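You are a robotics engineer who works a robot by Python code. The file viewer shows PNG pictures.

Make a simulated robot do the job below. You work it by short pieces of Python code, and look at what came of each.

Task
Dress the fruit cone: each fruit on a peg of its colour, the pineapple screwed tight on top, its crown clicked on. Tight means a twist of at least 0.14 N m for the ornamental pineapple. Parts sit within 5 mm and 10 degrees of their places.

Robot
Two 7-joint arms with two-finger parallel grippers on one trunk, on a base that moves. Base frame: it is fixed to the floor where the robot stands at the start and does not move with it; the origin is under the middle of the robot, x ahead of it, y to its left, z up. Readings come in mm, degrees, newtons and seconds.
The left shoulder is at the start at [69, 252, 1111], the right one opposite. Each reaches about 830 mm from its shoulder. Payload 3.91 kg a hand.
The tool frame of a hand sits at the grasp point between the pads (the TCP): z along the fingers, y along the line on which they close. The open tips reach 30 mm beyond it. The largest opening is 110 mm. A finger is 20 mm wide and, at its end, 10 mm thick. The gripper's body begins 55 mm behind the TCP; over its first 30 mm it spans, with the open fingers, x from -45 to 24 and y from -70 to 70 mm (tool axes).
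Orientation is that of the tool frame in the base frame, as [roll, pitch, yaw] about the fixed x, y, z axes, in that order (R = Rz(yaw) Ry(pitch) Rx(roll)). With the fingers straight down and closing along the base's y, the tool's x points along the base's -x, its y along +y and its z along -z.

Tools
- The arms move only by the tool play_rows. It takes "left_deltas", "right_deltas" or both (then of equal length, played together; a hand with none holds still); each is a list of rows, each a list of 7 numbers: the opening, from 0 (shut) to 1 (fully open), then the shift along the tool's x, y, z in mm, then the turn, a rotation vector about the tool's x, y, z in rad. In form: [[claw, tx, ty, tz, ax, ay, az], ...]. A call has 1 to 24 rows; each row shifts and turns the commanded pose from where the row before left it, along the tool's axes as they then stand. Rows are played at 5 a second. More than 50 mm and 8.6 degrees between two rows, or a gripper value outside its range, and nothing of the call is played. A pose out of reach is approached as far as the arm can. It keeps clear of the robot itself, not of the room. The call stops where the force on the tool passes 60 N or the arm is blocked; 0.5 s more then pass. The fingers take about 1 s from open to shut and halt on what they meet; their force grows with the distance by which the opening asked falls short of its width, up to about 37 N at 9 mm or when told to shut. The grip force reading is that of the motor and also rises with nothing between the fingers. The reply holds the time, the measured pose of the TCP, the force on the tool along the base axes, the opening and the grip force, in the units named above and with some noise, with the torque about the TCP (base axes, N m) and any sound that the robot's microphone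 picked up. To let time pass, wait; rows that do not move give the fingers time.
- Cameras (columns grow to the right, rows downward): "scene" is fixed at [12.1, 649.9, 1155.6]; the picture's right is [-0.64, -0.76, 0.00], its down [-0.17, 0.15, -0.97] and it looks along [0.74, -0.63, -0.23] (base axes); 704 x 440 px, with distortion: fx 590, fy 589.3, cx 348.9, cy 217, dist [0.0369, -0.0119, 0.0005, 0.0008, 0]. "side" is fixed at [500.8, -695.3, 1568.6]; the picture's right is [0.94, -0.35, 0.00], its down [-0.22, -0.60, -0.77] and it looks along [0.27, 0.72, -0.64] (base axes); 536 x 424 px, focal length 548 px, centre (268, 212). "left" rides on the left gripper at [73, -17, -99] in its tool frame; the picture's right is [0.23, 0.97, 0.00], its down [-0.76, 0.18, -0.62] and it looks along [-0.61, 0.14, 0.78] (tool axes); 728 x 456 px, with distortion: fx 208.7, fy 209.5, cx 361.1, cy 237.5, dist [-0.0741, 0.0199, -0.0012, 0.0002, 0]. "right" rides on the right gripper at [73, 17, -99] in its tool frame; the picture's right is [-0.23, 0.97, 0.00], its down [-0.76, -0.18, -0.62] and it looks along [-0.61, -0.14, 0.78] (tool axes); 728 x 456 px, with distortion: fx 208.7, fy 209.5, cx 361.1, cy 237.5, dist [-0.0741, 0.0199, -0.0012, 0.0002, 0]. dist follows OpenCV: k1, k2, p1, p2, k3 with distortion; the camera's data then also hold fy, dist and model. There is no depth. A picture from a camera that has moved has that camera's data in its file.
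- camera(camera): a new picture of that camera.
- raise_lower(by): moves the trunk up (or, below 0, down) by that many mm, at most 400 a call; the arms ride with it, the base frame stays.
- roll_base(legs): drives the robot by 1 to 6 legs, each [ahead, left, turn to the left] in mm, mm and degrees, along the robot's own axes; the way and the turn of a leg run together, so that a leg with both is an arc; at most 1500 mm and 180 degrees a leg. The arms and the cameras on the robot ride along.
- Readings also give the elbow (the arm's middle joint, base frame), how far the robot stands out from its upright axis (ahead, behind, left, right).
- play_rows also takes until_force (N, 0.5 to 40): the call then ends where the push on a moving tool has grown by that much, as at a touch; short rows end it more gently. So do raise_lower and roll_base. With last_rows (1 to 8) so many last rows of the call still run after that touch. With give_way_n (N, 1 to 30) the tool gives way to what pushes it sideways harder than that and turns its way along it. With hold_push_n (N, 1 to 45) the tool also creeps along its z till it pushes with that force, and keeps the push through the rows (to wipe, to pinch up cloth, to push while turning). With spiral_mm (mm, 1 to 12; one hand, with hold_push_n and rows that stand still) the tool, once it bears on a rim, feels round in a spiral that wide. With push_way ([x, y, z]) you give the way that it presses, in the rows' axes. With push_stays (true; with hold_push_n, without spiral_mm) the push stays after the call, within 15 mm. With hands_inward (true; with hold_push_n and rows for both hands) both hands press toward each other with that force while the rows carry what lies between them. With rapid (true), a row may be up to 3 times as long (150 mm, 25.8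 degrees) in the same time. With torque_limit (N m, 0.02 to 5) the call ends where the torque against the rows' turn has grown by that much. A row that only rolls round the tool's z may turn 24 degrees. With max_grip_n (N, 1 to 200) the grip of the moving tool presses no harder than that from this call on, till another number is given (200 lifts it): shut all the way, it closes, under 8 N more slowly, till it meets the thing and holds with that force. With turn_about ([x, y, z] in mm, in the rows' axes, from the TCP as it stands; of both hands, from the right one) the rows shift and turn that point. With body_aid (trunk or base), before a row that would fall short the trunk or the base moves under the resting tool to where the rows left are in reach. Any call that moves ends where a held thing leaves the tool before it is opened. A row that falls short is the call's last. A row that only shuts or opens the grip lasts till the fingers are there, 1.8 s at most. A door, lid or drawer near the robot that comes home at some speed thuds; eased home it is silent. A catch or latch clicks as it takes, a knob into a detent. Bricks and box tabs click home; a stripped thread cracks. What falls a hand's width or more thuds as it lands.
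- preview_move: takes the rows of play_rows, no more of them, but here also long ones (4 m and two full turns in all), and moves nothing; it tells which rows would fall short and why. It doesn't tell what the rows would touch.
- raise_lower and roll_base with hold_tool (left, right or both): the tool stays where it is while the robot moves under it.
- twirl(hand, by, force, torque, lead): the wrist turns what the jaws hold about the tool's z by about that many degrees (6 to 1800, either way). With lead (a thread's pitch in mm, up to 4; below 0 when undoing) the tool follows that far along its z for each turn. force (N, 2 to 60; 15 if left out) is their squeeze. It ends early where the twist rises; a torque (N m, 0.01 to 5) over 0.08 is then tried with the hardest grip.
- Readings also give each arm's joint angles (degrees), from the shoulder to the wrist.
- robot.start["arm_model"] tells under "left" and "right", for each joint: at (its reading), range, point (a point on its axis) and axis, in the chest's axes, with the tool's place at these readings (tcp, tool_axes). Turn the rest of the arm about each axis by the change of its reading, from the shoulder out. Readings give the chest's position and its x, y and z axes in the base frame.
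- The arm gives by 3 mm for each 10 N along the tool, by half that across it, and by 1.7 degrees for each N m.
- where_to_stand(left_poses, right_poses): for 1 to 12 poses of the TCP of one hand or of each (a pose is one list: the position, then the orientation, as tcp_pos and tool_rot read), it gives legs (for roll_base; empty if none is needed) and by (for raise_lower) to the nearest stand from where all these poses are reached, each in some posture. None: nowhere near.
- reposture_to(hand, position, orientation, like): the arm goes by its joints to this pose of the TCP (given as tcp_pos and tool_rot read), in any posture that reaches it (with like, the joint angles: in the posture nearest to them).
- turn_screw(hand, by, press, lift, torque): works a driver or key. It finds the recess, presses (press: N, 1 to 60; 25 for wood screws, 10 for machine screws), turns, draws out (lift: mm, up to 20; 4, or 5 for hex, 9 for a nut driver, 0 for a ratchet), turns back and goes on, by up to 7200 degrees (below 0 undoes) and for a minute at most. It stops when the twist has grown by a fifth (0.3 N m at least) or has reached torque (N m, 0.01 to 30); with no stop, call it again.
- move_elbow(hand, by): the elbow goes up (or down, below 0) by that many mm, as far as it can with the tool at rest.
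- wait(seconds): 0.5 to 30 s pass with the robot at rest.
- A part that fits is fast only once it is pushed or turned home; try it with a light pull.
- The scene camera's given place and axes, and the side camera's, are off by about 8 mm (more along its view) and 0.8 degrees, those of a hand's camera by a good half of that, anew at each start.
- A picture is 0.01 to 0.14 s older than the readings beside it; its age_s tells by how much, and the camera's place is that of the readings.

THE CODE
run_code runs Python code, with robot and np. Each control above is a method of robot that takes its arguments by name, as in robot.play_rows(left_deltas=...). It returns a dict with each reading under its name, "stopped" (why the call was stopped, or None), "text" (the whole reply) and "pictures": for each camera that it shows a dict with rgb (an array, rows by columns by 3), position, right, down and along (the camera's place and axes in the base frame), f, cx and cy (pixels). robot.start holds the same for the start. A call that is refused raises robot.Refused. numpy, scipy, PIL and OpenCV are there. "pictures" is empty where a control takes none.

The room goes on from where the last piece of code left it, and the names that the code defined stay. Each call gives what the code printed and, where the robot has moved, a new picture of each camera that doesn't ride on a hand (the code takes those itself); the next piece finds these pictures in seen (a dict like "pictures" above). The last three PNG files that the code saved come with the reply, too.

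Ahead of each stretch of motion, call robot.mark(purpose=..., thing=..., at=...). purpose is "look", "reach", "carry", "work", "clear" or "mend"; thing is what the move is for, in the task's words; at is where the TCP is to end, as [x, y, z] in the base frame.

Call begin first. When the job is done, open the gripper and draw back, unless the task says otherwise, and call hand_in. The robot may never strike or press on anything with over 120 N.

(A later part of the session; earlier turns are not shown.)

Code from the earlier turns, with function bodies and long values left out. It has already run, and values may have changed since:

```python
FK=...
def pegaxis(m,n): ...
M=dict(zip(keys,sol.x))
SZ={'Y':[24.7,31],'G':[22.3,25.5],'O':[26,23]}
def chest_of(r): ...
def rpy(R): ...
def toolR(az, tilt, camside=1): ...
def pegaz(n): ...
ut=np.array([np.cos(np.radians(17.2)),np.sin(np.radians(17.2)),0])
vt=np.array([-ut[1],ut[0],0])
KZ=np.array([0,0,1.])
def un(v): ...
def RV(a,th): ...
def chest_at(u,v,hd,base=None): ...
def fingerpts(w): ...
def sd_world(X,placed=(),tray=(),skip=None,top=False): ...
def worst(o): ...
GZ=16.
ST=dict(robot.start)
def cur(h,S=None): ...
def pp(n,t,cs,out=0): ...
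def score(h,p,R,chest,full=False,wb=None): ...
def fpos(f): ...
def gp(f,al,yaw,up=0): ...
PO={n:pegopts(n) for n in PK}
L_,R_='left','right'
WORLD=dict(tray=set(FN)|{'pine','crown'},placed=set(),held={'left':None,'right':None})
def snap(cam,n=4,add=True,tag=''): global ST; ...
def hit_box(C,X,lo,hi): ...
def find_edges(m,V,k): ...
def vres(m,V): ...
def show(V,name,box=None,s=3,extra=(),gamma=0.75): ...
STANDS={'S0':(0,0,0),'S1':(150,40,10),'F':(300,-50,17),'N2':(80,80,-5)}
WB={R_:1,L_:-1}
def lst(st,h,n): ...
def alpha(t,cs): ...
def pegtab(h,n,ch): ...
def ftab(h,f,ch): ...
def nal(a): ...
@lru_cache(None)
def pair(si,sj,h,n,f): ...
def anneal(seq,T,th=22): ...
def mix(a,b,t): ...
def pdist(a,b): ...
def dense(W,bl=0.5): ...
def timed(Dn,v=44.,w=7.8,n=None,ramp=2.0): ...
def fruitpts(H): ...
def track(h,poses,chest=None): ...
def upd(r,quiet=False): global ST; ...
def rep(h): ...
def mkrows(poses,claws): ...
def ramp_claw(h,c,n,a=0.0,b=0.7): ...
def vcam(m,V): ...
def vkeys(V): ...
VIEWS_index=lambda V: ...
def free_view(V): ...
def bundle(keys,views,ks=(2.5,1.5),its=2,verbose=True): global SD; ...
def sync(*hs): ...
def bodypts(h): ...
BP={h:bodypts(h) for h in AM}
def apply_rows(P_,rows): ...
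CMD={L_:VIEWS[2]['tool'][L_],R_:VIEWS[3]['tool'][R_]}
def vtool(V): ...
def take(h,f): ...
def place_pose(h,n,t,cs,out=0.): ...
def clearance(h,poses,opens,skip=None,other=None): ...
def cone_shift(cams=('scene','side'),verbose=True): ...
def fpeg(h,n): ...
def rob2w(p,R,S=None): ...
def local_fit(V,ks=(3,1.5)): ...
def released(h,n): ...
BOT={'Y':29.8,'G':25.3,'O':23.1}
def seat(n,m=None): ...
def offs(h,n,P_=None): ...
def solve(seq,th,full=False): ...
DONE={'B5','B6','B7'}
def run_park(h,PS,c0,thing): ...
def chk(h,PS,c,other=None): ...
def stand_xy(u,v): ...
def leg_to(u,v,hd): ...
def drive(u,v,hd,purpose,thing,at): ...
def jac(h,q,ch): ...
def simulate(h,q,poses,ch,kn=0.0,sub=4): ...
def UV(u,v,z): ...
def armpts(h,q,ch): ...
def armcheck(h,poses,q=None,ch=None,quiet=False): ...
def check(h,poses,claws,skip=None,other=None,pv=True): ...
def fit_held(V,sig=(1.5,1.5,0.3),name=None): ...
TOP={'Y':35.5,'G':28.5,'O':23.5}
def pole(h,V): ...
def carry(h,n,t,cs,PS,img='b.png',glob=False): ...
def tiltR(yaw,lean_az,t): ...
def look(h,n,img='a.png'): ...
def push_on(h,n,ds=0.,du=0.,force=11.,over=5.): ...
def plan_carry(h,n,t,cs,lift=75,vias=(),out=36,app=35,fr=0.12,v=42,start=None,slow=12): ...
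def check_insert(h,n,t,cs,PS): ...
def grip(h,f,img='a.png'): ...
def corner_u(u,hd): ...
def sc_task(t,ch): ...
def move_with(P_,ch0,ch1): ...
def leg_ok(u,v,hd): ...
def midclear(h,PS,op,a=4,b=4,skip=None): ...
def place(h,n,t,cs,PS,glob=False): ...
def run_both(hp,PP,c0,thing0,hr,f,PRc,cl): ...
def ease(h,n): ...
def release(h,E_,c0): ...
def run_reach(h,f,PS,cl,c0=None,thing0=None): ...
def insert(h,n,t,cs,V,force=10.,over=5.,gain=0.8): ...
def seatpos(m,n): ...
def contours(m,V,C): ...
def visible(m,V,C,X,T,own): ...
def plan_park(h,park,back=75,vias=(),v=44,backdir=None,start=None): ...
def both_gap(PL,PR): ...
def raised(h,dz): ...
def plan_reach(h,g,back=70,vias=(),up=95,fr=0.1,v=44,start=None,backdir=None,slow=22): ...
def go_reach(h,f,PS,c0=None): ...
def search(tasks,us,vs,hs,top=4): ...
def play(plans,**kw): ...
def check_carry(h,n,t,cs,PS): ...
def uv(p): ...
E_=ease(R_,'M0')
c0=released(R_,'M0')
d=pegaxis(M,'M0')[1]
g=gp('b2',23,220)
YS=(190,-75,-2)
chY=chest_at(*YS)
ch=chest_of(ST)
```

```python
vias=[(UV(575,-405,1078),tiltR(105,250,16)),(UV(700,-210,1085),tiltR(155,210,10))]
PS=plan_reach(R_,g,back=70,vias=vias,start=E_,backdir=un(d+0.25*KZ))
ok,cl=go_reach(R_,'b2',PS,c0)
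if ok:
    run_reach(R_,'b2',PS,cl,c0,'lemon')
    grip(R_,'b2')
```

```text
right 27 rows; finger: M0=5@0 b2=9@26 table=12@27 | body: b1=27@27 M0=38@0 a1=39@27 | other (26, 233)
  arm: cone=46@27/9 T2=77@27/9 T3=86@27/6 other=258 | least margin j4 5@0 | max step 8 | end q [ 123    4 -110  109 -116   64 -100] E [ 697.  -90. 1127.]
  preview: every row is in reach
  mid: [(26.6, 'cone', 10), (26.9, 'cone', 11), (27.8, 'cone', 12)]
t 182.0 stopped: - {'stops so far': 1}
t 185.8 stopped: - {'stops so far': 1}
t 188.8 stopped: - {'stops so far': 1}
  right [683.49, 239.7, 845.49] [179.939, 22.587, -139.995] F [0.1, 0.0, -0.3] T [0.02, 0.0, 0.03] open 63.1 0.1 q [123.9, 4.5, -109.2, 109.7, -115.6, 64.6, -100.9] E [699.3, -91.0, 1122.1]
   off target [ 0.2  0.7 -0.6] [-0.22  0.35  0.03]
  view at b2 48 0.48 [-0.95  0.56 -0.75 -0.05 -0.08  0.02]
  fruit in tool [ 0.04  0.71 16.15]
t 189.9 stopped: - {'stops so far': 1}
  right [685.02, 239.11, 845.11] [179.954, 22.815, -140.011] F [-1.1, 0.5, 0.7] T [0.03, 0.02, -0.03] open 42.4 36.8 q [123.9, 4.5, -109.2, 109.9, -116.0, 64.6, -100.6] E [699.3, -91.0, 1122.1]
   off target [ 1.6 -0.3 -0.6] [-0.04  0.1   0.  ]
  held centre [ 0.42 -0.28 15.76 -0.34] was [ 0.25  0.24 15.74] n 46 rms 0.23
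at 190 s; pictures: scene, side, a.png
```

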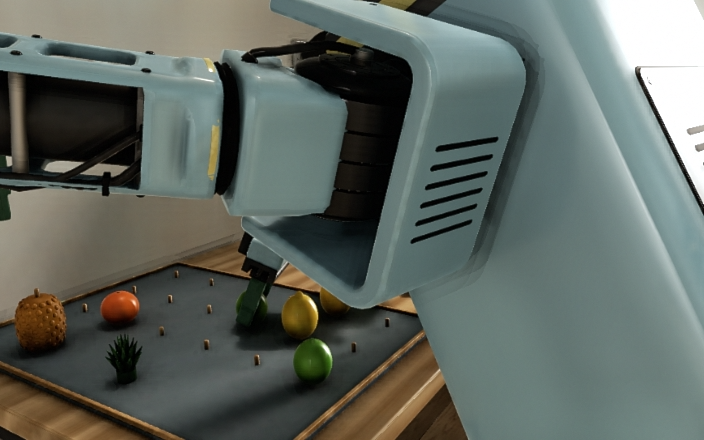

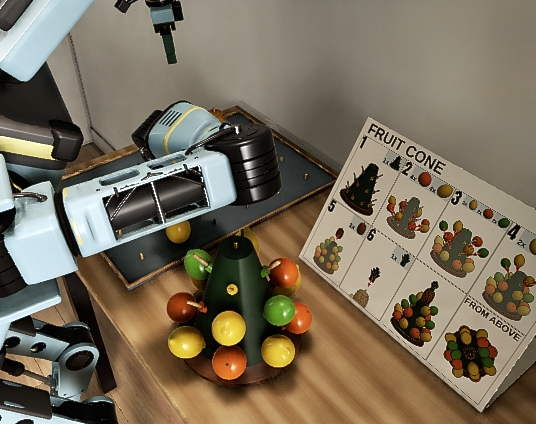

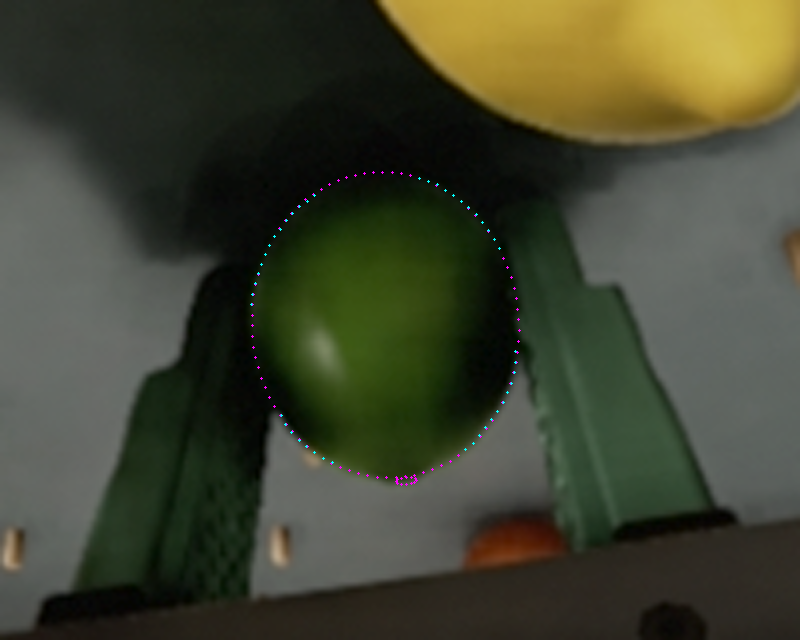

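```python
def stand_now():
    x,y,a=ST['robot x, y, heading']; return np.array([x,y,0.]),a
def ride(P_,s0,s1):
    Q=RV(KZ,np.radians(s1[1]-s0[1])); return (s1[0]+Q@(P_[0]-s0[0]),Q@P_[1])
s0=stand_now(); s1=(UV(YS[0],YS[1],0),YS[2])
T1p=place_pose(R_,'T1',22,-1,83); print(uv(T1p[0]),rpy(T1p[1]))
W=(T1p[0]+KZ*50,T1p[1]); W0=ride(W,s1,s0); print(uv(W[0]),uv(W0[0]),rpy(W0[1]))
print('left after drive',uv(ride(cur(L_),s0,s1)[0]))
```

```text
[ 695. -411. 1054.] [179.97 -22.39 152.48]
[ 695. -411. 1104.] [ 840. -238. 1104.] [179.97 -22.39 159.38]
left after drive [ 790.  131. 1030.]
at 190 s; pictures: none, as the robot has not moved
```

```python
P_=CMD[R_]
W=(T1p[0]+KZ*35-ut*10,T1p[1]); W0=ride(W,s1,s0)
PS=timed(dense([P_,(P_[0]+KZ*80,P_[1]),(UV(790,-70,1050),mix(P_,W0,0.55)[1]),W0],[(0.6,0.5),0.5]),v=42)
print(check(R_,PS,0))
Q=simulate(R_,ST['right_joint angles'],PS,chest_of(ST))
def drivecheck(PR,qR,PL,qL,s0,s1):
    ch0=chest_of(ST)
    for a in np.linspace(0,1,6):
        s=(s0[0]+(s1[0]-s0[0])*a,s0[1]+(s1[1]-s0[1])*a); ch=ride(ch0,s0,s); o=[]
        for h,P1,q in((R_,PR,qR),(L_,PL,qL)):
            p,R=ride(P1,s0,s); H=WORLD['held'][h]
            X=np.vstack([fingerpts(50),BP[h]]+([fruitpts(H)] if H else []))@R.T+p
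            w=worst(sd_world(X,WORLD['placed'],WORLD['tray'])); A,rad=armpts(h,q,ch)
            w2=min(((v-rad).min(),k) for k,v in sd_world(A,WORLD['placed'],WORLD['tray']).items())
            o.append((h,w,w2[1],round(w2[0])))
        print(round(a,1),o,leg_ok(s[0]@ut,s[0]@vt,s[1]),round(corner_u(s[0]@ut,s[1])))
drivecheck(PS[-1],Q[-1],cur(L_),ST['left_joint angles'],s0,s1)
print(leg_to(*YS))
```

```text
right 13 rows; finger: table=11@0 b1=32@0 a1=65@0 | body: b1=27@0 a1=39@0 leaflet=66@13 | held: table=1@0 b1=38@0.5 a1=77@0.5 | other (4, 206)
  arm: cone=43@0/9 T2=75@0/9 T3=83@0/6 other=251 | least margin j6 4@13 | max step 9 | end q [ 136   20  -94   55  -57  111 -113] E [ 683. -181. 1200.]
  preview: every row is in reach
True
0.0 [('right', ('leaflet', 66.2), 'cone', 91), ('left', ('pine', 130.1), 'table', 262)] False 346
0.2 [('right', ('leaflet', 79.3), 'cone', 99), ('left', ('pine', 127.5), 'table', 262)] True 328
0.4 [('right', ('leaflet', 101.3), 'cone', 107), ('left', ('pine', 125.4), 'c0', 257)] True 309
0.6 [('right', ('cone', 93.3), 'cone', 119), ('left', ('pine', 125.7), 'c0', 253)] True 291
0.8 [('right', ('cone', 81.3), 'cone', 144), ('left', ('pine', 135.6), 'c0', 252)] True 273
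1.0 [('right', ('T1', 75.8), 'cone', 156), ('left', ('crown', 148.5), 'c0', 251)] True 255
[-74.09678841106575, -134.8120853806626, -6.9]
at 190 s; pictures: scene, side
```

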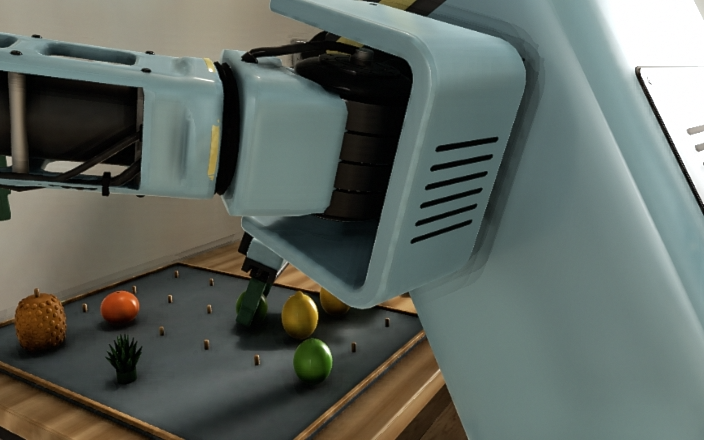

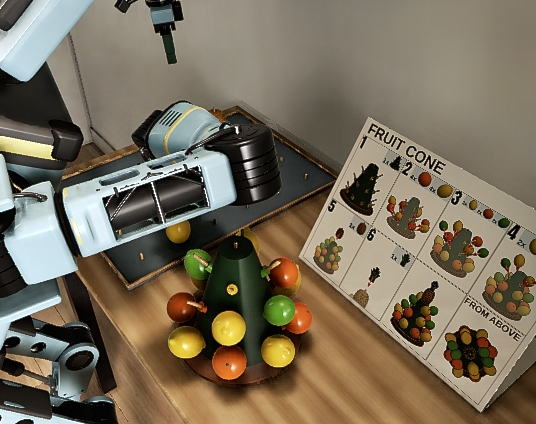

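```python
for tt,dz,du_,dv_ in ((12,35,-10,0),(10,30,-20,-20),(14,30,-10,-30)):
    W=(T1p[0]+KZ*dz+ut*du_+vt*dv_,toolR(pegaz('T1'),tt,-1)); W0=ride(W,s1,s0)
    PS=timed(dense([P_,(P_[0]+KZ*80,P_[1]),(UV(790,-70,1050),mix(P_,W0,0.55)[1]),W0],[(0.6,0.5),0.5]),v=42)
    Q=armcheck(R_,PS)
    XR,rR=armpts(R_,Q[-1],chY); XR=np.vstack([XR,BP[R_][::9]@W[1].T+W[0]]); rR=np.r_[rR,np.zeros(len(XR)-len(rR))]
    for out in (0,60,120):
        g_=pp('M5',20,1,out); s,r=score(L_,*g_,chY,True,WB[L_]); 
        XL,rL=armpts(L_,r['q'][r['i']],chY); XL=np.vstack([XL,BP[L_][::9]@g_[1].T+g_[0]]); rL=np.r_[rL,np.zeros(len(XL)-len(rL))]
        print(tt,out,round(s),round((np.linalg.norm(XL[:,None]-XR[None],axis=-1)-rL[:,None]-rR[None]).min()))
```

```text
arm: cone=43@0/9 T2=75@0/9 T3=83@0/6 other=252 | least margin j6 10@13 | max step 9 | end q [ 139   23  -95   65  -63  105 -109] E [ 676. -199. 1212.]
12 0 18 121
12 60 15 97
12 120 11 74
  arm: cone=43@0/9 T2=75@0/9 T3=83@0/6 other=252 | least margin j6 12@13 | max step 8 | end q [ 139   27  -95   69  -65  103 -110] E [ 670. -221. 1211.]
10 0 18 133
10 60 15 107
10 120 11 78
  arm: cone=43@0/9 T2=75@0/9 T3=83@0/6 other=251 | least margin j6 8@14 | max step 9 | end q [ 138   24  -95   61  -63  107 -114] E [ 676. -206. 1206.]
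14 0 18 124
14 60 15 100
14 120 11 75
at 190 s; pictures: none, as the robot has not moved
```

```python
W=(T1p[0]+KZ*30-ut*15-vt*15,toolR(pegaz('T1'),11,-1)); W0=ride(W,s1,s0)
PS=timed(dense([P_,(P_[0]+KZ*80,P_[1]),(UV(790,-70,1050),mix(P_,W0,0.55)[1]),W0],[(0.6,0.5),0.5]),v=42)
ok=check(R_,PS,0); Q=simulate(R_,ST['right_joint angles'],PS,chest_of(ST))
drivecheck(PS[-1],Q[-1],cur(L_),ST['left_joint angles'],s0,s1)
if ok:
    robot.mark(purpose='carry',thing='lime',at=[float(v) for v in W[0]])
    r=play({R_:(PS,0)})
    if not r['stopped']:
        r=drive(*YS,'carry','lime',W[0])
```

```text
right 13 rows; finger: table=11@0 b1=32@0 a1=65@0 | body: b1=27@0 a1=39@0 leaflet=74@13 | held: table=1@0 b1=38@0.5 a1=77@0.5 | other (4, 207)
  arm: cone=43@0/9 T2=75@0/9 T3=83@0/6 other=252 | least margin j6 11@13 | max step 8 | end q [ 139   26  -95   67  -64  104 -110] E [ 673. -212. 1210.]
  preview: every row is in reach
0.0 [('right', ('leaflet', 73.8), 'cone', 97), ('left', ('pine', 130.1), 'table', 262)] False 346
0.2 [('right', ('leaflet', 90.8), 'cone', 105), ('left', ('pine', 127.5), 'table', 262)] True 328
0.4 [('right', ('T1', 112.2), 'cone', 123), ('left', ('pine', 125.4), 'c0', 257)] True 309
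0.6 [('right', ('T1', 89.3), 'cone', 136), ('left', ('pine', 125.7), 'c0', 253)] True 291
0.8 [('right', ('T1', 76.9), 'cone', 162), ('left', ('pine', 135.6), 'c0', 252)] True 273
1.0 [('right', ('T1', 77.8), 'cone', 164), ('left', ('crown', 148.5), 'c0', 251)] True 255
t 193.0 stopped: - {'stops so far': 1}
  right [864.19, -0.59, 1085.15] [-179.979, -11.005, 159.139] F [-0.2, 0.2, 0.1] T [0.02, -0.01, 0.01] open 42.4 37.0 q [137.4, 25.9, -93.8, 67.3, -65.7, 104.3, -109.6] E [673.3, -216.0, 1208.9]
   off target [-0.9 -1.9  1.3] [-0.02  0.01 -0.25]
t 195.1 stopped: None {'stops so far': 1}
  left [716.05, 359.28, 1031.33] [179.977, 5.163, 163.035] F [-0.8, -0.7, -0.4] T [-0.02, 0.0, 0.01] open 54.0 0.1 q [135.0, 66.6, -91.9, 101.7, 97.2, -96.4, 20.4] E [448.7, 525.2, 1154.2]
  right [775.19, -204.96, 1085.02] [-179.911, -11.058, 152.127] F [0.2, 0.1, 0.1] T [-0.01, 0.01, -0.01] open 42.4 36.6 q [137.4, 25.8, -93.8, 67.2, -65.7, 104.3, -109.6] E [558.9, -395.6, 1210.3]
leg [ -74. -135.   -7.] stand [188.8 -71.2  -1.9] chest [256.1, -14.9, 1121.2] [666.0, 299.0, 613.0, 440.0]
at 195 s; pictures: scene, side
```

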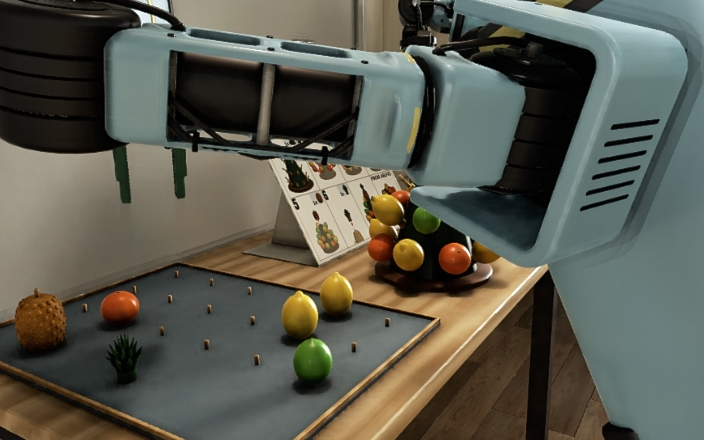

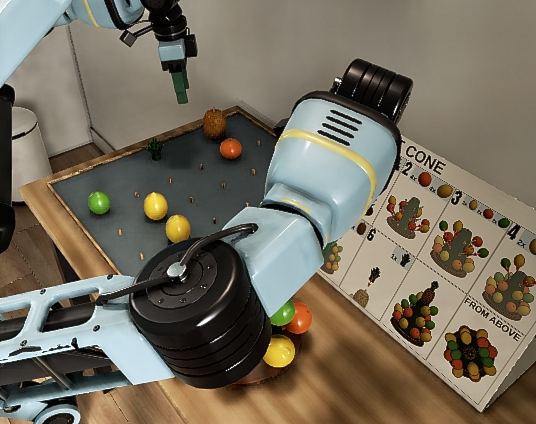

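```python
V=snap(L_,tag='park YS'); local_fit(V); show(V,'a.png',None,2)
def trial(h,f,al,yaw,n,t,cs,vias_r=(),vias_c=(),back=0,start=None,q0=None,lift=75,backdir=None):
    """dry run: reach + carry + insert, with the arm's predicted joints"""
    g=gp(f,al,yaw); PS=plan_reach(h,g,back=back,vias=vias_r,start=start,backdir=backdir); ch=chest_of(ST)
    print('--',f,al,yaw,n,t,cs,len(PS)-1,clearance(h,PS,2*SZ[FK[f]][0]+18)); Q=armcheck(h,PS,q0)
    H0=WORLD['held'][h]; WORLD['held'][h]=dict(f=f,c=np.array([0,0,GZ]),ax=g[1].T@KZ,a=SZ[FK[f]][0],h=SZ[FK[f]][1]); WORLD['tray'].discard(f)
    try:
        PC=plan_carry(h,n,t,cs,lift=lift,vias=vias_c,start=g); PC+=[place_pose(h,n,t,cs,o) for o in(20,0)]
        print('  ',len(PC)-1,clearance(h,PC,2*SZ[FK[f]][0],skip=n)); Q2=armcheck(h,PC,Q[-1]); midclear(h,PC,2*SZ[FK[f]][0],3,6)
    finally:
        WORLD['held'][h]=H0; WORLD['tray'].add(f)
    return Q2[-1],PC[-1]
for al,yaw,t,cs in((-25,105,20,1),(-25,115,20,1),(23,110,22,-1)):
    trial(L_,'c4',al,yaw,'M5',t,cs,vias_c=[(UV(640,-90,1010),tiltR(160 if cs>0 else 40,220,15))])
```

```text
view park YS 178 0.25 [ 0.02 -0.08 -0.29  0.02 -0.12  0.02]
-- c4 -25 105 M5 20 1 13 finger: c4=9@12 table=9@13 pine=57@13 | body: c4=45@13 table=71@13 pine=84@13 | other (8, 351)
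  arm: c4=125@13/19 pine=148@13/16 crown=150@13/14 other=367 | least margin j6 15@6 | max step 8 | end q [ 118   37 -107   63   79  -91  -45] E [ 570.  404. 1098.]
   22 finger: table=9@0 cone=16@22 B7=16@22 | body: T3=16@22 T0=31@22 cone=32@22 | held: table=2@0 cone=3@22 B7=13@22 | other (22, 147)
  arm: cone=81@22/17 T3=100@22/17 T0=125@22/19 other=100 | least margin j6 15@6 | max step 14 | end q [129  -6 -98 104  80 -87 116] E [ 602.  159. 1167.]
  mid: [(29.3, 'T3', 15), (32.4, 'M5', 16), (32.6, 'M4', 13)]
-- c4 -25 115 M5 20 1 12 finger: c4=9@11 table=9@12 pine=50@12 | body: c4=45@12 table=71@12 pine=82@12 | other (7, 358)
  arm: c4=125@12/19 pine=145@12/16 crown=153@12/14 other=376 | least margin j6 14@6 | max step 9 | end q [ 117   34 -107   57   82  -93  -40] E [ 577.  392. 1094.]
   22 finger: table=9@0 cone=16@22 B7=16@22 | body: T3=16@22 T0=31@22 cone=32@22 | held: table=2@0 cone=3@22 B7=13@22 | other (22, 147)
  arm: cone=81@22/17 T3=100@22/17 T0=125@22/19 other=100 | least margin j6 14@5 | max step 13 | end q [130  -7 -98 104  80 -87 116] E [ 601.  159. 1169.]
  mid: [(29.3, 'T3', 15), (32.5, 'M5', 16), (32.6, 'M4', 13)]
-- c4 23 110 M5 22 -1 12 finger: c4=9@11 table=9@12 pine=35@8 | body: pine=7@12 c4=45@12 crown=78@12 | other (0, 424)
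  arm: pine=75@12/19 crown=114@12/15 c4=125@12/19 other=443 | least margin j6 19@0 | max step 13 | end q [109  56 -91  67 109 -68 -63] E [ 495.  491. 1076.]
   24 finger: table=9@0 cone=16@24 B7=16@24 | body: pine=7@0 T3=26@24 cone=31@24 | held: table=2@0 cone=3@24 B7=13@24 | other (23, 123)
  arm: pine=75@0/19 cone=86@24/17 T3=102@24/17 other=97 | least margin j2 14@19 | max step 9 | end q [131  -7 -99 105  79 -87 -63] E [ 600.  156. 1174.]
  mid: [(24.3, 'T3', 16), (29.3, 'T3', 17), (30.0, 'M5', 18)]
at 195 s; pictures: a.png
```

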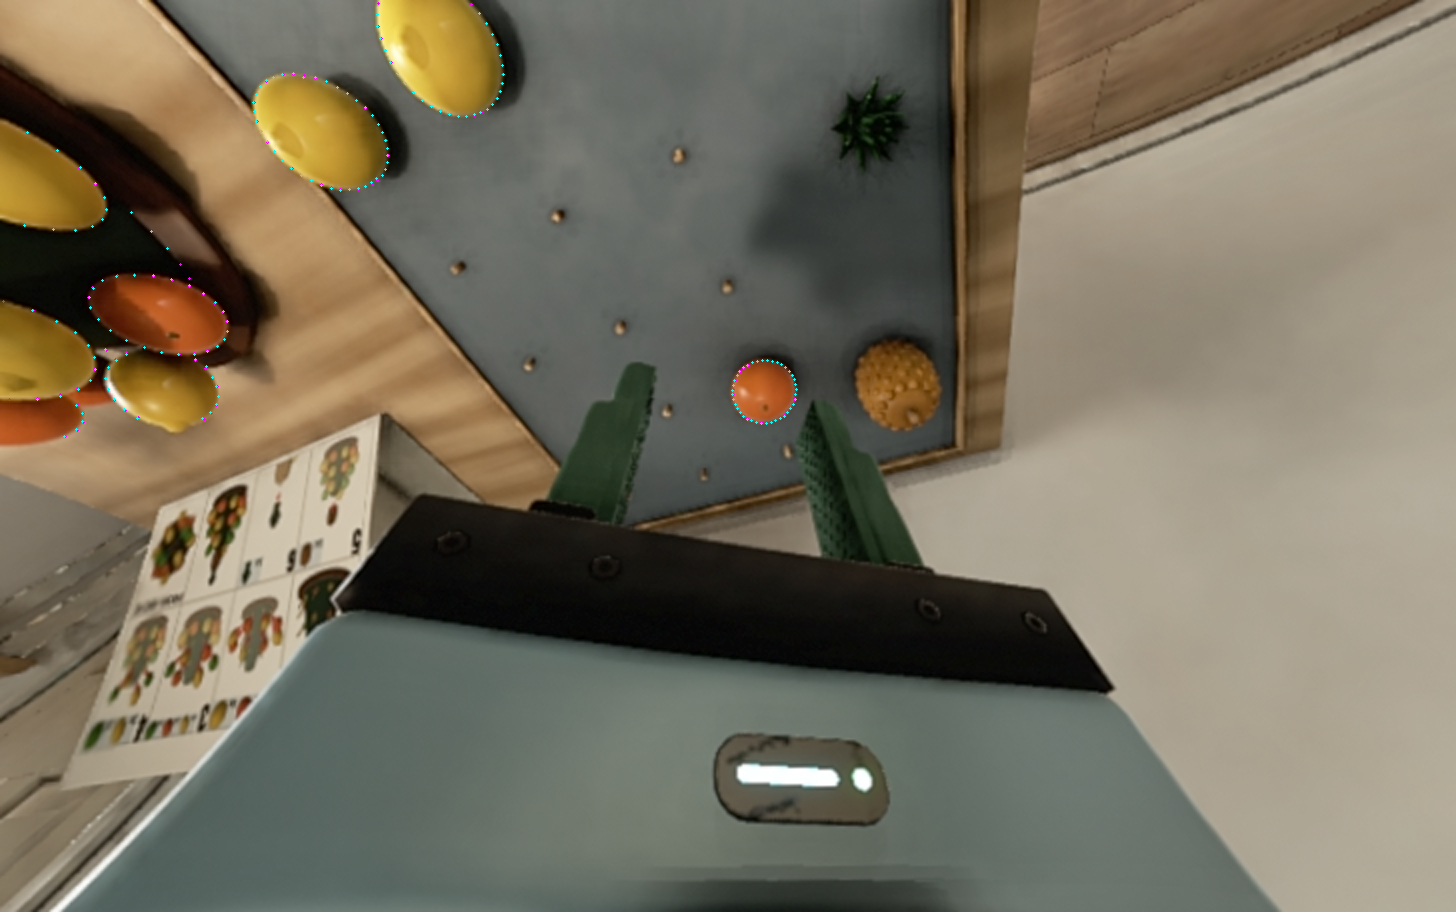

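```python
g=gp('c4',-23,112); PS=plan_reach(L_,g,back=0,up=85)
ok,cl=go_reach(L_,'c4',PS)
if ok:
    run_reach(L_,'c4',PS,cl); grip(L_,'c4')
    Vc4=snap(L_,tag='hold c4',add=False); show(Vc4,'b.png',None,2)
    PS=plan_carry(L_,'M5',22,1,vias=[(UV(640,-90,1010),tiltR(160,220,15))]); ok=check_carry(L_,'M5',22,1,PS); print(ok); both_gap(PS,[cur(R_)])
```

```text
left 12 rows; finger: c4=9@11 table=9@12 pine=52@12 | body: c4=45@12 table=74@12 pine=81@12 | other (7, 365)
  arm: c4=125@12/19 pine=144@12/16 crown=150@12/14 other=382 | least margin j6 16@6 | max step 9 | end q [ 117   36 -106   60   82  -92  -41] E [ 572.  401. 1096.]
  preview: every row is in reach
  mid: [(57.1, 'c4', 6), (74.5, 'c4', 5), (93.1, 'c4', 4)]
t 198.0 stopped: - {'stops so far': 1}
  left [824.79, 372.48, 843.42] [179.915, -22.849, 111.795] F [0.5, -0.1, 0.0] T [0.03, -0.03, -0.03] open 69.8 0.0 q [117.6, 36.3, -106.4, 60.1, 82.3, -91.6, -41.5] E [569.8, 400.7, 1094.7]
   off target [-1.6 -0.1 -0.4] [-0.11 -0.13 -0.24]
  view at c4 40 0.29 [ 0.95  1.08  0.23 -0.11  0.09  0.01]
  fruit in tool [ 0.67  0.08 16.11]
t 199.0 stopped: - {'stops so far': 1}
  left [824.85, 372.61, 843.04] [179.905, -22.806, 111.809] F [0.0, 0.5, 0.7] T [-0.03, 0.01, -0.02] open 48.7 36.7 q [117.6, 36.3, -106.2, 60.1, 82.2, -91.5, -41.5] E [569.8, 400.7, 1094.7]
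   off target [-0.5  0.1 -0.5] [-0.13 -0.13 -0.18]
  held centre [ 0.59  0.07 15.84  0.22] was [ 0.46  0.12 15.85] n 69 rms 0.11
left 20 rows; finger: table=9@0 M5=27@20 M4=32@13.5 | body: T3=52@20 cone=62@13.5 T0=69@20 | held: table=2@0 T3=29@15 B7=32@20 | other (13, 152)
  mid: [(29.4, 'T3', 15), (32.5, 'M4', 13), (32.5, 'M5', 16)]
  exact preview: every row is in reach
  insert: finger: cone=15@3 B7=16@3 M0=18@3 | body: T3=17@3 T0=33@3 cone=34@3 | held: cone=3@3 B7=13@3 B6=26@3 | other (3, 149)
  arm: cone=86@23/16 T3=101@23/17 T0=128@23/19 other=97 | least margin j2 14@17 | max step 14 | end q [131  -7 -99 105  79 -87 117] E [ 600.  156. 1172.]
  preview: every row is in reach
True
gap between arms [404, 402, 395, 371, 340, 307, 276, 245, 216, 191, 172, 159, 154, 155, 159, 156, 116, 96, 99, 101, 103]
at 199 s; pictures: scene, side, a.png, b.png
```

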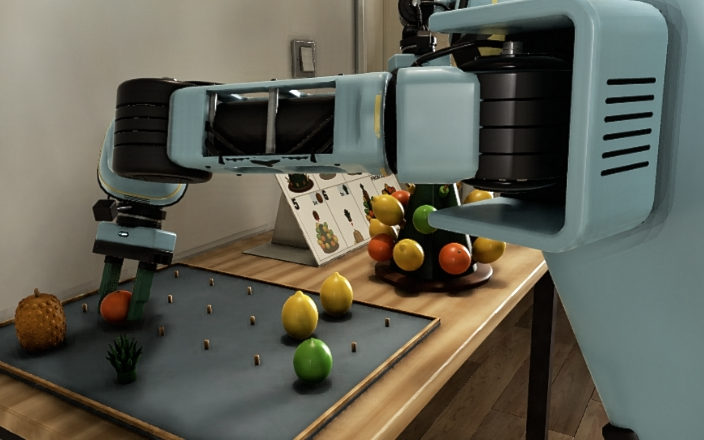

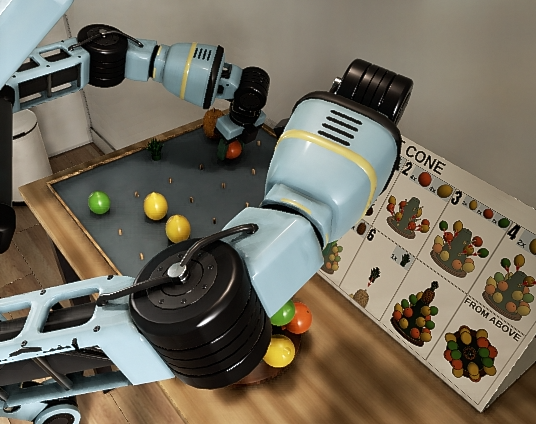

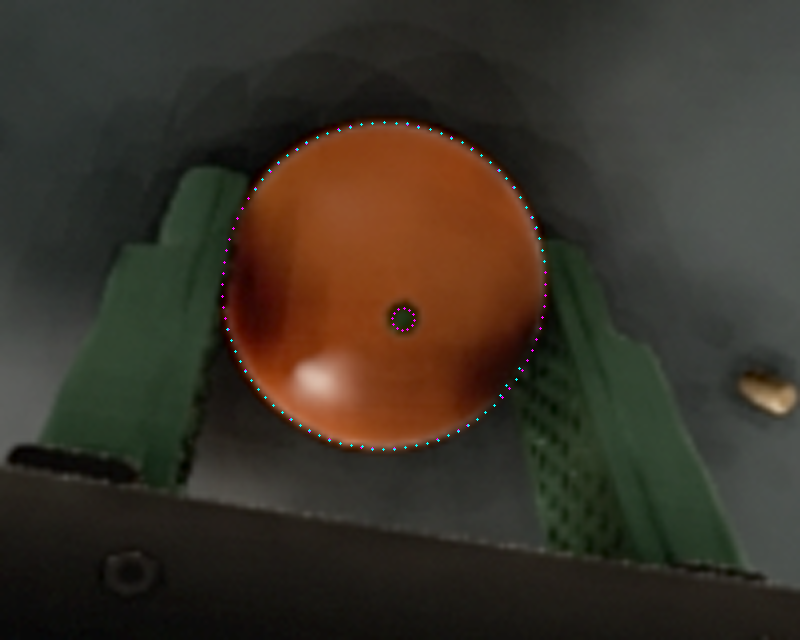

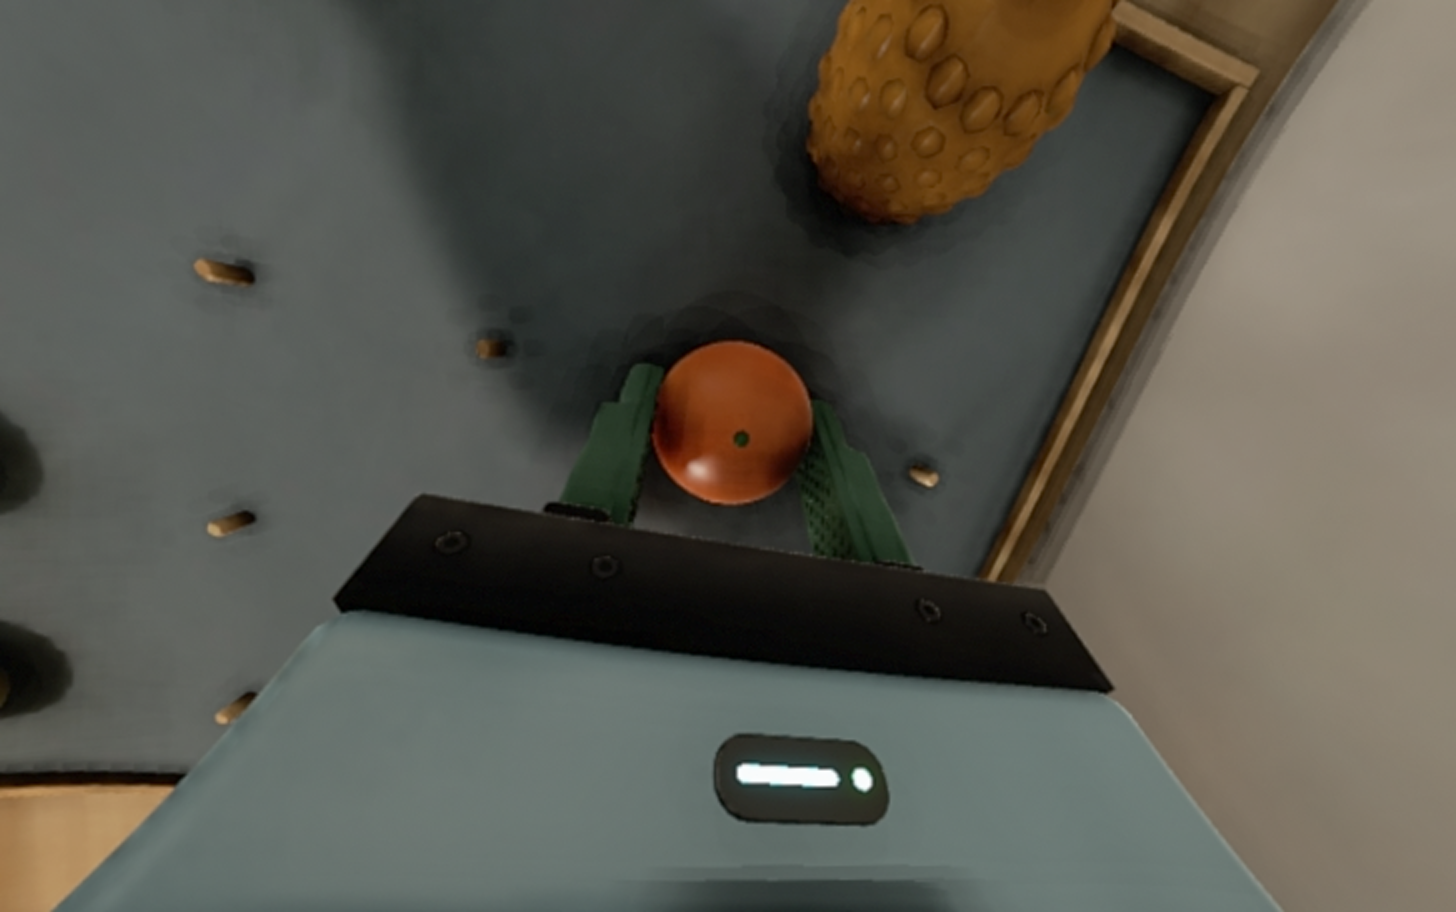

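```python
o=place(L_,'M5',22,1,PS)
```

```text
t 203.3 stopped: - {'stops so far': 1}
  left [562.31, -133.62, 959.82] [-179.91, 22.064, -177.237] F [-0.1, 0.0, 0.2] T [0.0, 0.0, 0.0] open 48.7 36.7 q [131.5, -7.8, -94.9, 107.5, 80.8, -90.7, 120.0] E [597.0, 152.0, 1183.0]
   off target [ 0.  -1.4  1.3] [-0.19  0.25  0.13]
  view pre M5 134 0.41 [ 0.63 -0.04  0.93  0.01 -0.04 -0.02]
  held centre [ 0.48  0.13 15.82  0.27] was [ 0.53  0.1  15.85] n 69 rms 0.15
  before {'side': 0.84, 'up': 0.84, 'out': 36.13, 'tilt': 0.26} {'side': 1.47, 'up': 0.76, 'out': 36.98, 'tilt': 0.26}
t 205.9 stopped: stopped in row 9 (left hand): the force on the tool changed by as much as w {'stops so far': 1}
  left [588.5, -130.85, 933.81] [-179.797, 22.133, -177.206] F [-1.6, 0.4, 1.3] T [0.01, 0.03, 0.0] open 48.7 36.9 q [128.6, -6.6, -98.1, 104.7, 77.2, -88.2, 116.8] E [600.0, 157.9, 1167.4]
   off target [-2.3  0.7  4.1] [-0.26  0.13  0.1 ]
   {'side': -0.1, 'up': 0.93, 'out': -0.0, 'tilt': 0.22} {'Fside': -0.5, 'Fup': -0.2, 'Fout': 2.0}
at 206 s; pictures: scene, side, b.png
```

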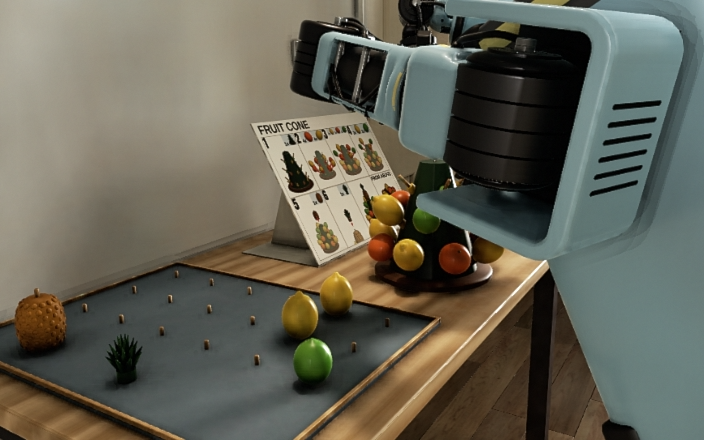

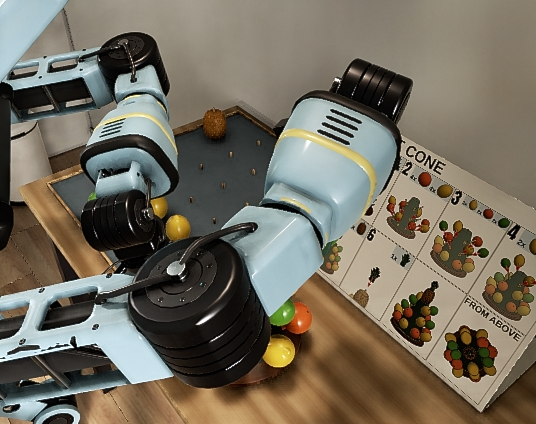

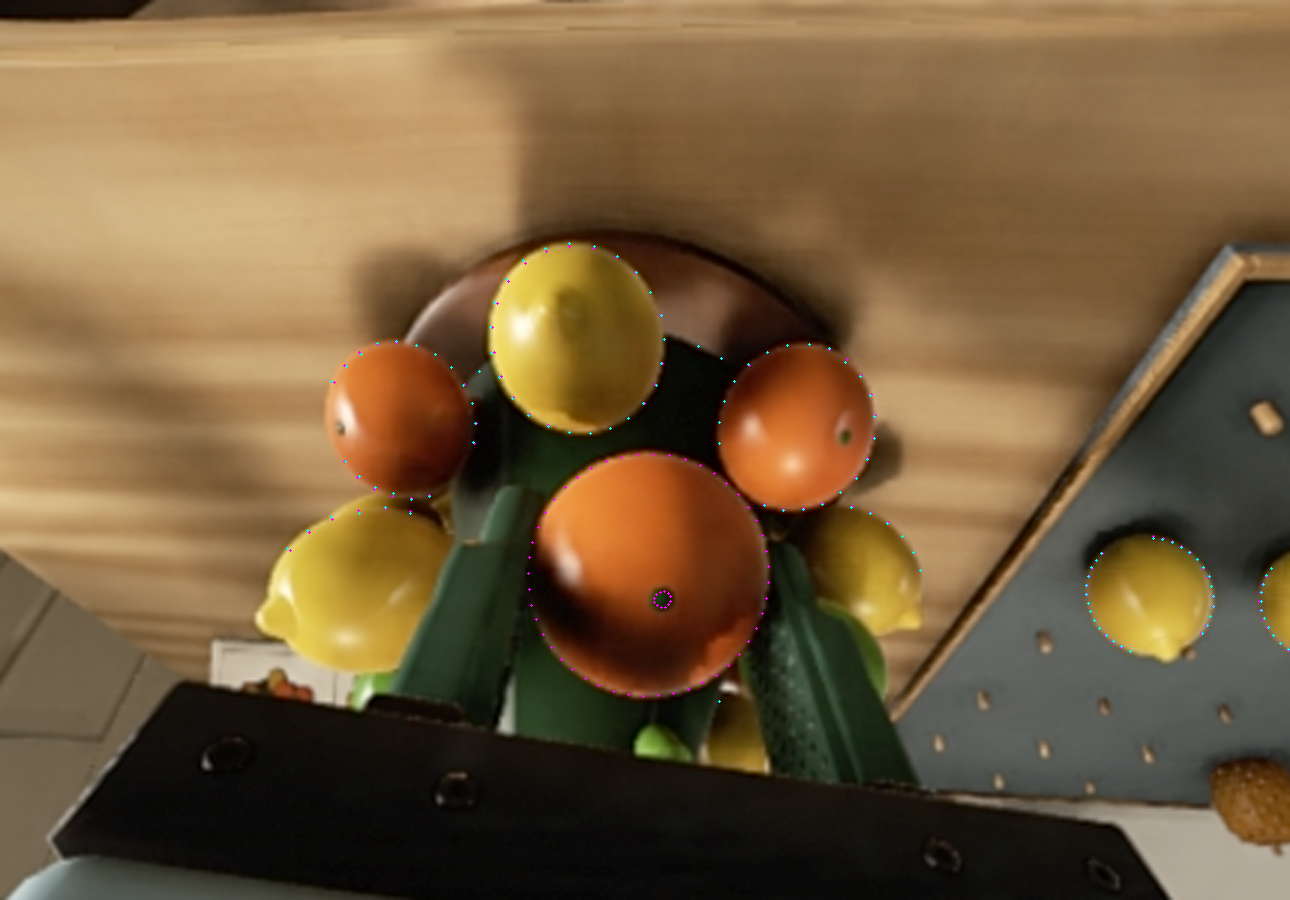

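```python
E_=ease(L_,'M5'); c0=released(L_,'M5'); DONE.add('M5'); d=pegaxis(M,'M5')[1]
for al,yaw,t in((-22,170,23),(-22,190,23),(-22,150,23),(-20,130,25)):
    trial(L_,'c0',al,yaw,'T3',t,1,vias_r=[(UV(520,-130,1010),tiltR(175,230,12))],vias_c=[(UV(570,-90,1050),tiltR(160,180,10))],back=60,start=E_,backdir=un(d+0.4*KZ))
```

```text
-- c0 -22 170 T3 23 1 16 finger: M5=5@1 c0=9@15 table=12@16 | body: T3=17@0 T0=33@0 cone=35@0 | other (0, 149)
  arm: cone=85@0/17 T3=100@0/17 b1=104@16/19 other=106 | least margin j4 8@9 | max step 10 | end q [108  69 -97 133  93 -92  56] E [ 432.  533. 1082.]
   18 finger: table=12@0 cone=17@18 T3=17@18 | body: b1=37@0 cone=48@18 T3=66@18 | held: table=2@0 cone=3@18 M5=25@18 | other (18, 138)
  arm: cone=100@18/19 b1=104@0/19 a1=143@0/19 other=136 | least margin j4 6@5 | max step 7 | end q [129   8 -89 114  78 -84  82] E [ 609.  241. 1176.]
  mid: [(34.5, 'T3', 12), (58.8, 'T3', 11), (67.4, 'table', 3)]
-- c0 -22 190 T3 23 1 17 finger: M5=5@1 c0=9@16 table=12@17 | body: T3=17@0 b1=22@17 T0=33@0 | other (0, 149)
  arm: cone=85@0/17 T3=100@0/17 b1=111@17/19 other=108 | least margin j4 8@10 | max step 10 | end q [107  74 -97 133  97 -87  69] E [ 408.  544. 1086.]
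   18 finger: table=12@0 cone=17@18 T3=17@18 | body: b1=22@0 cone=48@18 T3=66@18 | held: table=2@0 cone=3@18 M5=25@18 | other (18, 138)
  arm: cone=100@18/19 b1=111@0/19 T3=146@18/19 other=136 | least margin j4 6@5 | max step 8 | end q [129   8 -89 114  78 -84  82] E [ 609.  241. 1176.]
  mid: [(34.7, 'T3', 12), (59.3, 'T3', 11), (68.0, 'table', 3)]
-- c0 -22 150 T3 23 1 16 finger: M5=5@1 c0=9@15 table=12@16 | body: T3=17@0 T0=33@0 cone=35@0 | other (0, 149)
  arm: cone=85@0/17 T3=100@0/17 b1=102@16/19 other=106 | least margin j4 8@10 | max step 12 | end q [108  65 -98 135  89 -97  43] E [ 452.  522. 1080.]
   18 finger: table=12@0 cone=17@18 T3=17@18 | body: b1=43@0 cone=48@18 T3=66@18 | held: table=2@0 cone=3@18 M5=25@18 | other (18, 138)
  arm: cone=100@18/19 b1=102@0/19 a1=133@0/19 other=136 | least margin j4 5@4 | max step 7 | end q [130   8 -89 114  78 -84  82] E [ 609.  241. 1177.]
  mid: [(34.3, 'T3', 12), (58.4, 'T3', 11), (66.9, 'table', 3)]
-- c0 -20 130 T3 25 1 16 finger: M5=5@1 c0=9@15 table=12@16 | body: T3=17@0 T0=33@0 cone=35@0 | other (0, 149)
  arm: cone=85@0/17 T3=100@0/17 b1=108@16/19 other=106 | least margin j4 4@12 | max step 13 | end q [ 109   64 -100  140   83  -99   29] E [ 459.  517. 1079.]
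   18 finger: table=12@0 cone=17@18 T3=18@18 | body: b1=39@0 cone=49@18 T3=66@18 | held: table=2@0 cone=3@18 M5=25@18 | other (18, 142)
  arm: cone=97@18/19 b1=108@0/19 a1=135@0/19 other=143 | least margin j4 2@3 | max step 9 | end q [130   8 -90 115  76 -83  83] E [ 609.  243. 1179.]
  mid: [(34.2, 'T3', 12), (58.2, 'T3', 11), (66.6, 'table', 3)]
at 206 s; pictures: none, as the robot has not moved
```

```python
for al,yaw,t,vr,vc in((-22,178,23,(590,-60,985),(625,-40,1020)),(-25,178,20,(600,-40,975),(640,-40,1010))):
    trial(L_,'c0',al,yaw,'T3',t,1,vias_r=[(UV(510,-230,1025),tiltR(182,200,12)),(UV(*vr),tiltR(178,350,8))],vias_c=[(UV(*vc),tiltR(165,340,6))],back=55,start=E_,backdir=un(d+0.4*KZ),lift=55)
g=gp('c0',-22,178)
PS=plan_reach(L_,g,back=55,vias=[(UV(510,-230,1025),tiltR(182,200,12)),(UV(590,-60,985),tiltR(178,350,8))],start=E_,backdir=un(d+0.4*KZ),up=75)
ok,cl=go_reach(L_,'c0',PS,c0)
Q=simulate(L_,ST['left_joint angles'],PS,chest_of(ST)); print(Q.round().astype(int))
```

```text
-- c0 -22 178 T3 23 1 17 finger: M5=5@1 c0=9@16 table=12@17 | body: T3=17@0 b1=31@17 T0=33@0 | other (4, 138)
  arm: cone=85@0/17 T3=100@0/17 b1=106@17/19 other=107 | least margin j4 11@17 | max step 8 | end q [105  71 -94 133  95 -91  61] E [ 422.  538. 1079.]
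   18 finger: table=12@0 cone=17@18 T3=17@18 | body: b1=31@0 cone=48@18 T3=66@18 | held: table=2@0 cone=3@18 M5=25@18 | other (18, 138)
  arm: cone=100@18/19 b1=106@0/19 T3=146@18/19 other=136 | least margin j4 10@2 | max step 7 | end q [128   8 -88 114  77 -86  81] E [ 611.  241. 1167.]
  mid: [(33.8, 'T3', 12), (56.3, 'T3', 11), (59.0, 'b1', 4)]
-- c0 -25 178 T3 20 1 17 finger: M5=5@1 c0=9@16 table=11@17 | body: T3=17@0 b1=27@17 T0=33@0 | other (4, 139)
  arm: cone=85@0/17 T3=100@0/17 b1=101@17/19 other=107 | least margin j4 13@17 | max step 8 | end q [105  70 -94 131  97 -92  61] E [ 428.  535. 1078.]
   18 finger: table=11@0 T3=17@18 cone=17@18 | body: b1=27@0 cone=47@18 T3=66@18 | held: table=2@0 cone=3@18 M5=25@18 | other (18, 129)
  arm: cone=99@18/17 b1=101@0/19 a1=144@0/19 other=126 | least margin j4 12@2 | max step 7 | end q [128   7 -87 111  80 -86  79] E [ 611.  238. 1168.]
  mid: [(33.8, 'T3', 12), (52.7, 'b1', 4), (54.7, 'T3', 11)]
left 17 rows; finger: M5=4@1 c0=9@16 table=12@17 | body: T3=17@0 b1=31@17 T0=33@0 | other (4, 138)
  arm: cone=85@0/17 T3=100@0/17 b1=106@17/19 other=108 | least margin j4 11@17 | max step 8 | end q [105  71 -94 133  95 -91  61] E [ 422.  538. 1079.]
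  preview: every row is in reach
  mid: [(35.7, 'T3', 4), (42.0, 'T3', 5), (51.9, 'c0', 11)]
[[129  -7 -98 105  77 -88 117]
 [129  -7 -97 105  78 -89 117]
 [131  -8 -95 106  80 -91 119]
 [133  -5 -90 109  86 -94 118]
 [133   2 -87 112  94 -96 114]
 [131  10 -85 116  98 -96 110]
 [129  18 -84 120 101 -96 104]
 [127  27 -84 123 103 -96  98]
 [124  35 -84 125 104 -97  92]
 [122  43 -84 127 106 -97  85]
 [119  51 -84 129 106 -98  79]
 [117  59 -86 131 106 -98  73]
 [114  65 -87 131 105 -98  67]
 [111  70 -90 132 102 -97  62]
 [108  71 -91 132  99 -94  62]
 [107  71 -92 132  98 -94  61]
 [106  71 -93 133  96 -92  61]
 [105  71 -94 133  95 -91  61]]
at 206 s; pictures: scene, side
```

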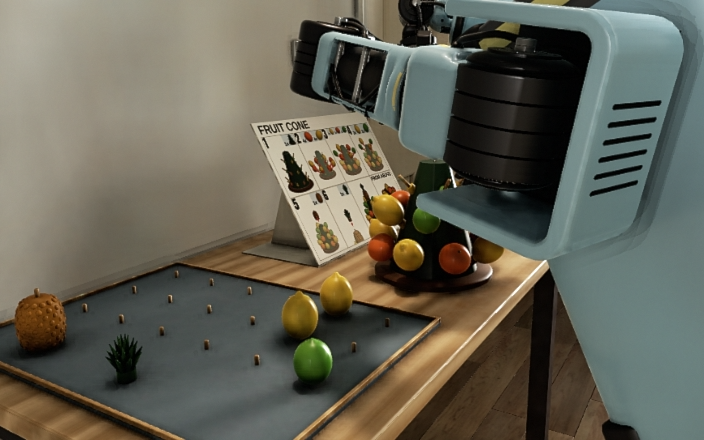

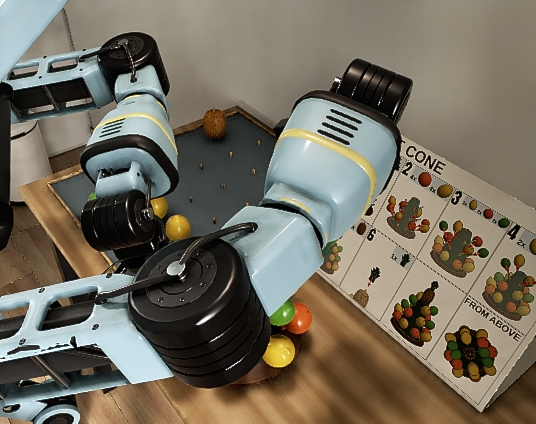

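```python
ch=chest_of(ST)
def pts_of(h,q,P1):
    X,r=armpts(h,q,ch); B=np.vstack([BP[h][::9],fingerpts(66)[::20]])@P1[1].T+P1[0]; return np.vstack([X,B]),np.r_[r,np.zeros(len(B))]
def gap2(A,B): return (np.linalg.norm(A[0][:,None]-B[0][None],axis=-1)-A[1][:,None]-B[1][None]).min()
gaps=[]
for yaw in (200,215,230,245):
    g1=gp('a1',23,yaw); s,r=score(R_,*g1,ch,True,WB[R_]); gaps.append(gap2(pts_of(L_,Q[-1],PS[-1]),pts_of(R_,r['q'][r['i']],g1))); print(yaw,round(s),r['q'][r['i']].round(),round(gaps[-1]))
if ok and max(gaps)>60:
    run_reach(L_,'c0',PS,cl,c0,'orange'); grip(L_,'c0')
    PS=plan_carry(R_,'T1',22,-1,lift=0,app=20,fr=0.4); ok=check_carry(R_,'T1',22,-1,PS); print(ok)
```

```text
200 10 [ 128.  -13. -113.   94. -108.   64.  -87.] 20
215 13 [ 128.  -10. -113.   96. -108.   58. -102.] 22
230 12 [ 135.  -11. -120.   97. -100.   43. -117.] 29
245 11 [ 138.  -11. -124.   96.  -89.   33. -139.] 40
at 206 s; pictures: none, as the robot has not moved
```

```python
RP=pts_of(R_,ST['right_joint angles'],cur(R_))
for t,cs in ((45,-1),(32,1),(45,1),(35,-1)):
    for out in (0,80):
        g1=pp('T2',t,cs,out); s,r=score(L_,*g1,ch,True,WB[L_]); print(t,cs,out,round(s),r['q'][r['i']].round(),round(gap2(RP,pts_of(L_,r['q'][r['i']],g1))))
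if ok:
    run_reach(L_,'c0',PS,cl,c0,'orange'); grip(L_,'c0')
    PS=plan_carry(L_,'T3',23,1,lift=55,vias=[(UV(625,-40,1020),tiltR(165,340,6))]); ok=check_carry(L_,'T3',23,1,PS); print(ok); both_gap(PS,[cur(R_)])
```

```text
45 -1 0 42 [113.  21. -79.  83. 121. -73. 122.] 78
45 -1 80 34 [122.  25. -82.  78. 130. -78. 117.] 111
32 1 0 41 [126.  18. -92.  84. 122. -71. -54.] 71
32 1 80 36 [130.  22. -90.  79. 127. -79. -59.] 106
45 1 0 42 [113.  21. -79.  83. 121. -73. -58.] 87
45 1 80 34 [122.  25. -82.  78. 130. -78. -63.] 122
35 -1 0 42 [121.  19. -86.  83. 119. -73. 126.] 57
35 -1 80 35 [129.  23. -90.  79. 129. -78. 119.] 85
t 206.4 stopped: - {'stops so far': 1}
t 210.3 stopped: - {'stops so far': 1}
  left [505.6, 278.73, 847.73] [-179.661, -22.01, 177.62] F [-0.2, -0.4, 0.2] T [0.0, 0.02, 0.03] open 62.8 0.1 q [106.0, 71.2, -94.7, 132.7, 95.0, -90.9, 60.9] E [420.2, 539.2, 1080.6]
   off target [ 0.4 -0.4  1.5] [-0.31  0.02 -0.25]
  view at c0 39 0.49 [-0.66  0.65 -0.24 -0.06 -0.06 -0.01]
  fruit in tool [ 0.52  1.13 18.22]
t 211.3 stopped: - {'stops so far': 1}
  left [505.64, 278.86, 847.35] [-179.675, -21.993, 177.618] F [-0.5, 0.3, 0.5] T [0.02, 0.01, 0.0] open 41.4 37.1 q [105.9, 71.2, -94.6, 132.6, 94.9, -90.9, 60.9] E [420.2, 539.2, 1080.6]
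   off target [ 0.2 -0.   0.1] [-0.24  0.   -0.21]
  held centre [ 1.04  0.45 18.   -0.24] was [ 0.41  0.28 17.97] n 68 rms 0.22
left 16 rows; finger: table=13@0 T3=26@16 cone=47@16 | body: b1=32@0 cone=76@16 table=78@0 | held: table=1@0 cone=35@16 M4=47@16 | other (16, 148)
  mid: [(33.8, 'T3', 12), (56.2, 'T3', 11), (58.8, 'b1', 4)]
  exact preview: every row is in reach
  insert: finger: cone=18@3 T3=18@3 M4=22@3 | body: cone=50@3 T3=68@3 T2=94@3 | held: cone=3@3 M5=25@3 M4=27@3 | other (3, 137)
  arm: cone=102@19/19 b1=107@0/19 T3=148@19/19 other=137 | least margin j4 9@2 | max step 7 | end q [129   8 -88 114  77 -85  81] E [ 611.  242. 1172.]
  preview: every row is in reach
True
gap between arms [396, 393, 384, 357, 325, 292, 259, 229, 198, 174, 164, 164, 160, 154, 152, 150, 147]
at 211 s; pictures: scene, side, a.png
```

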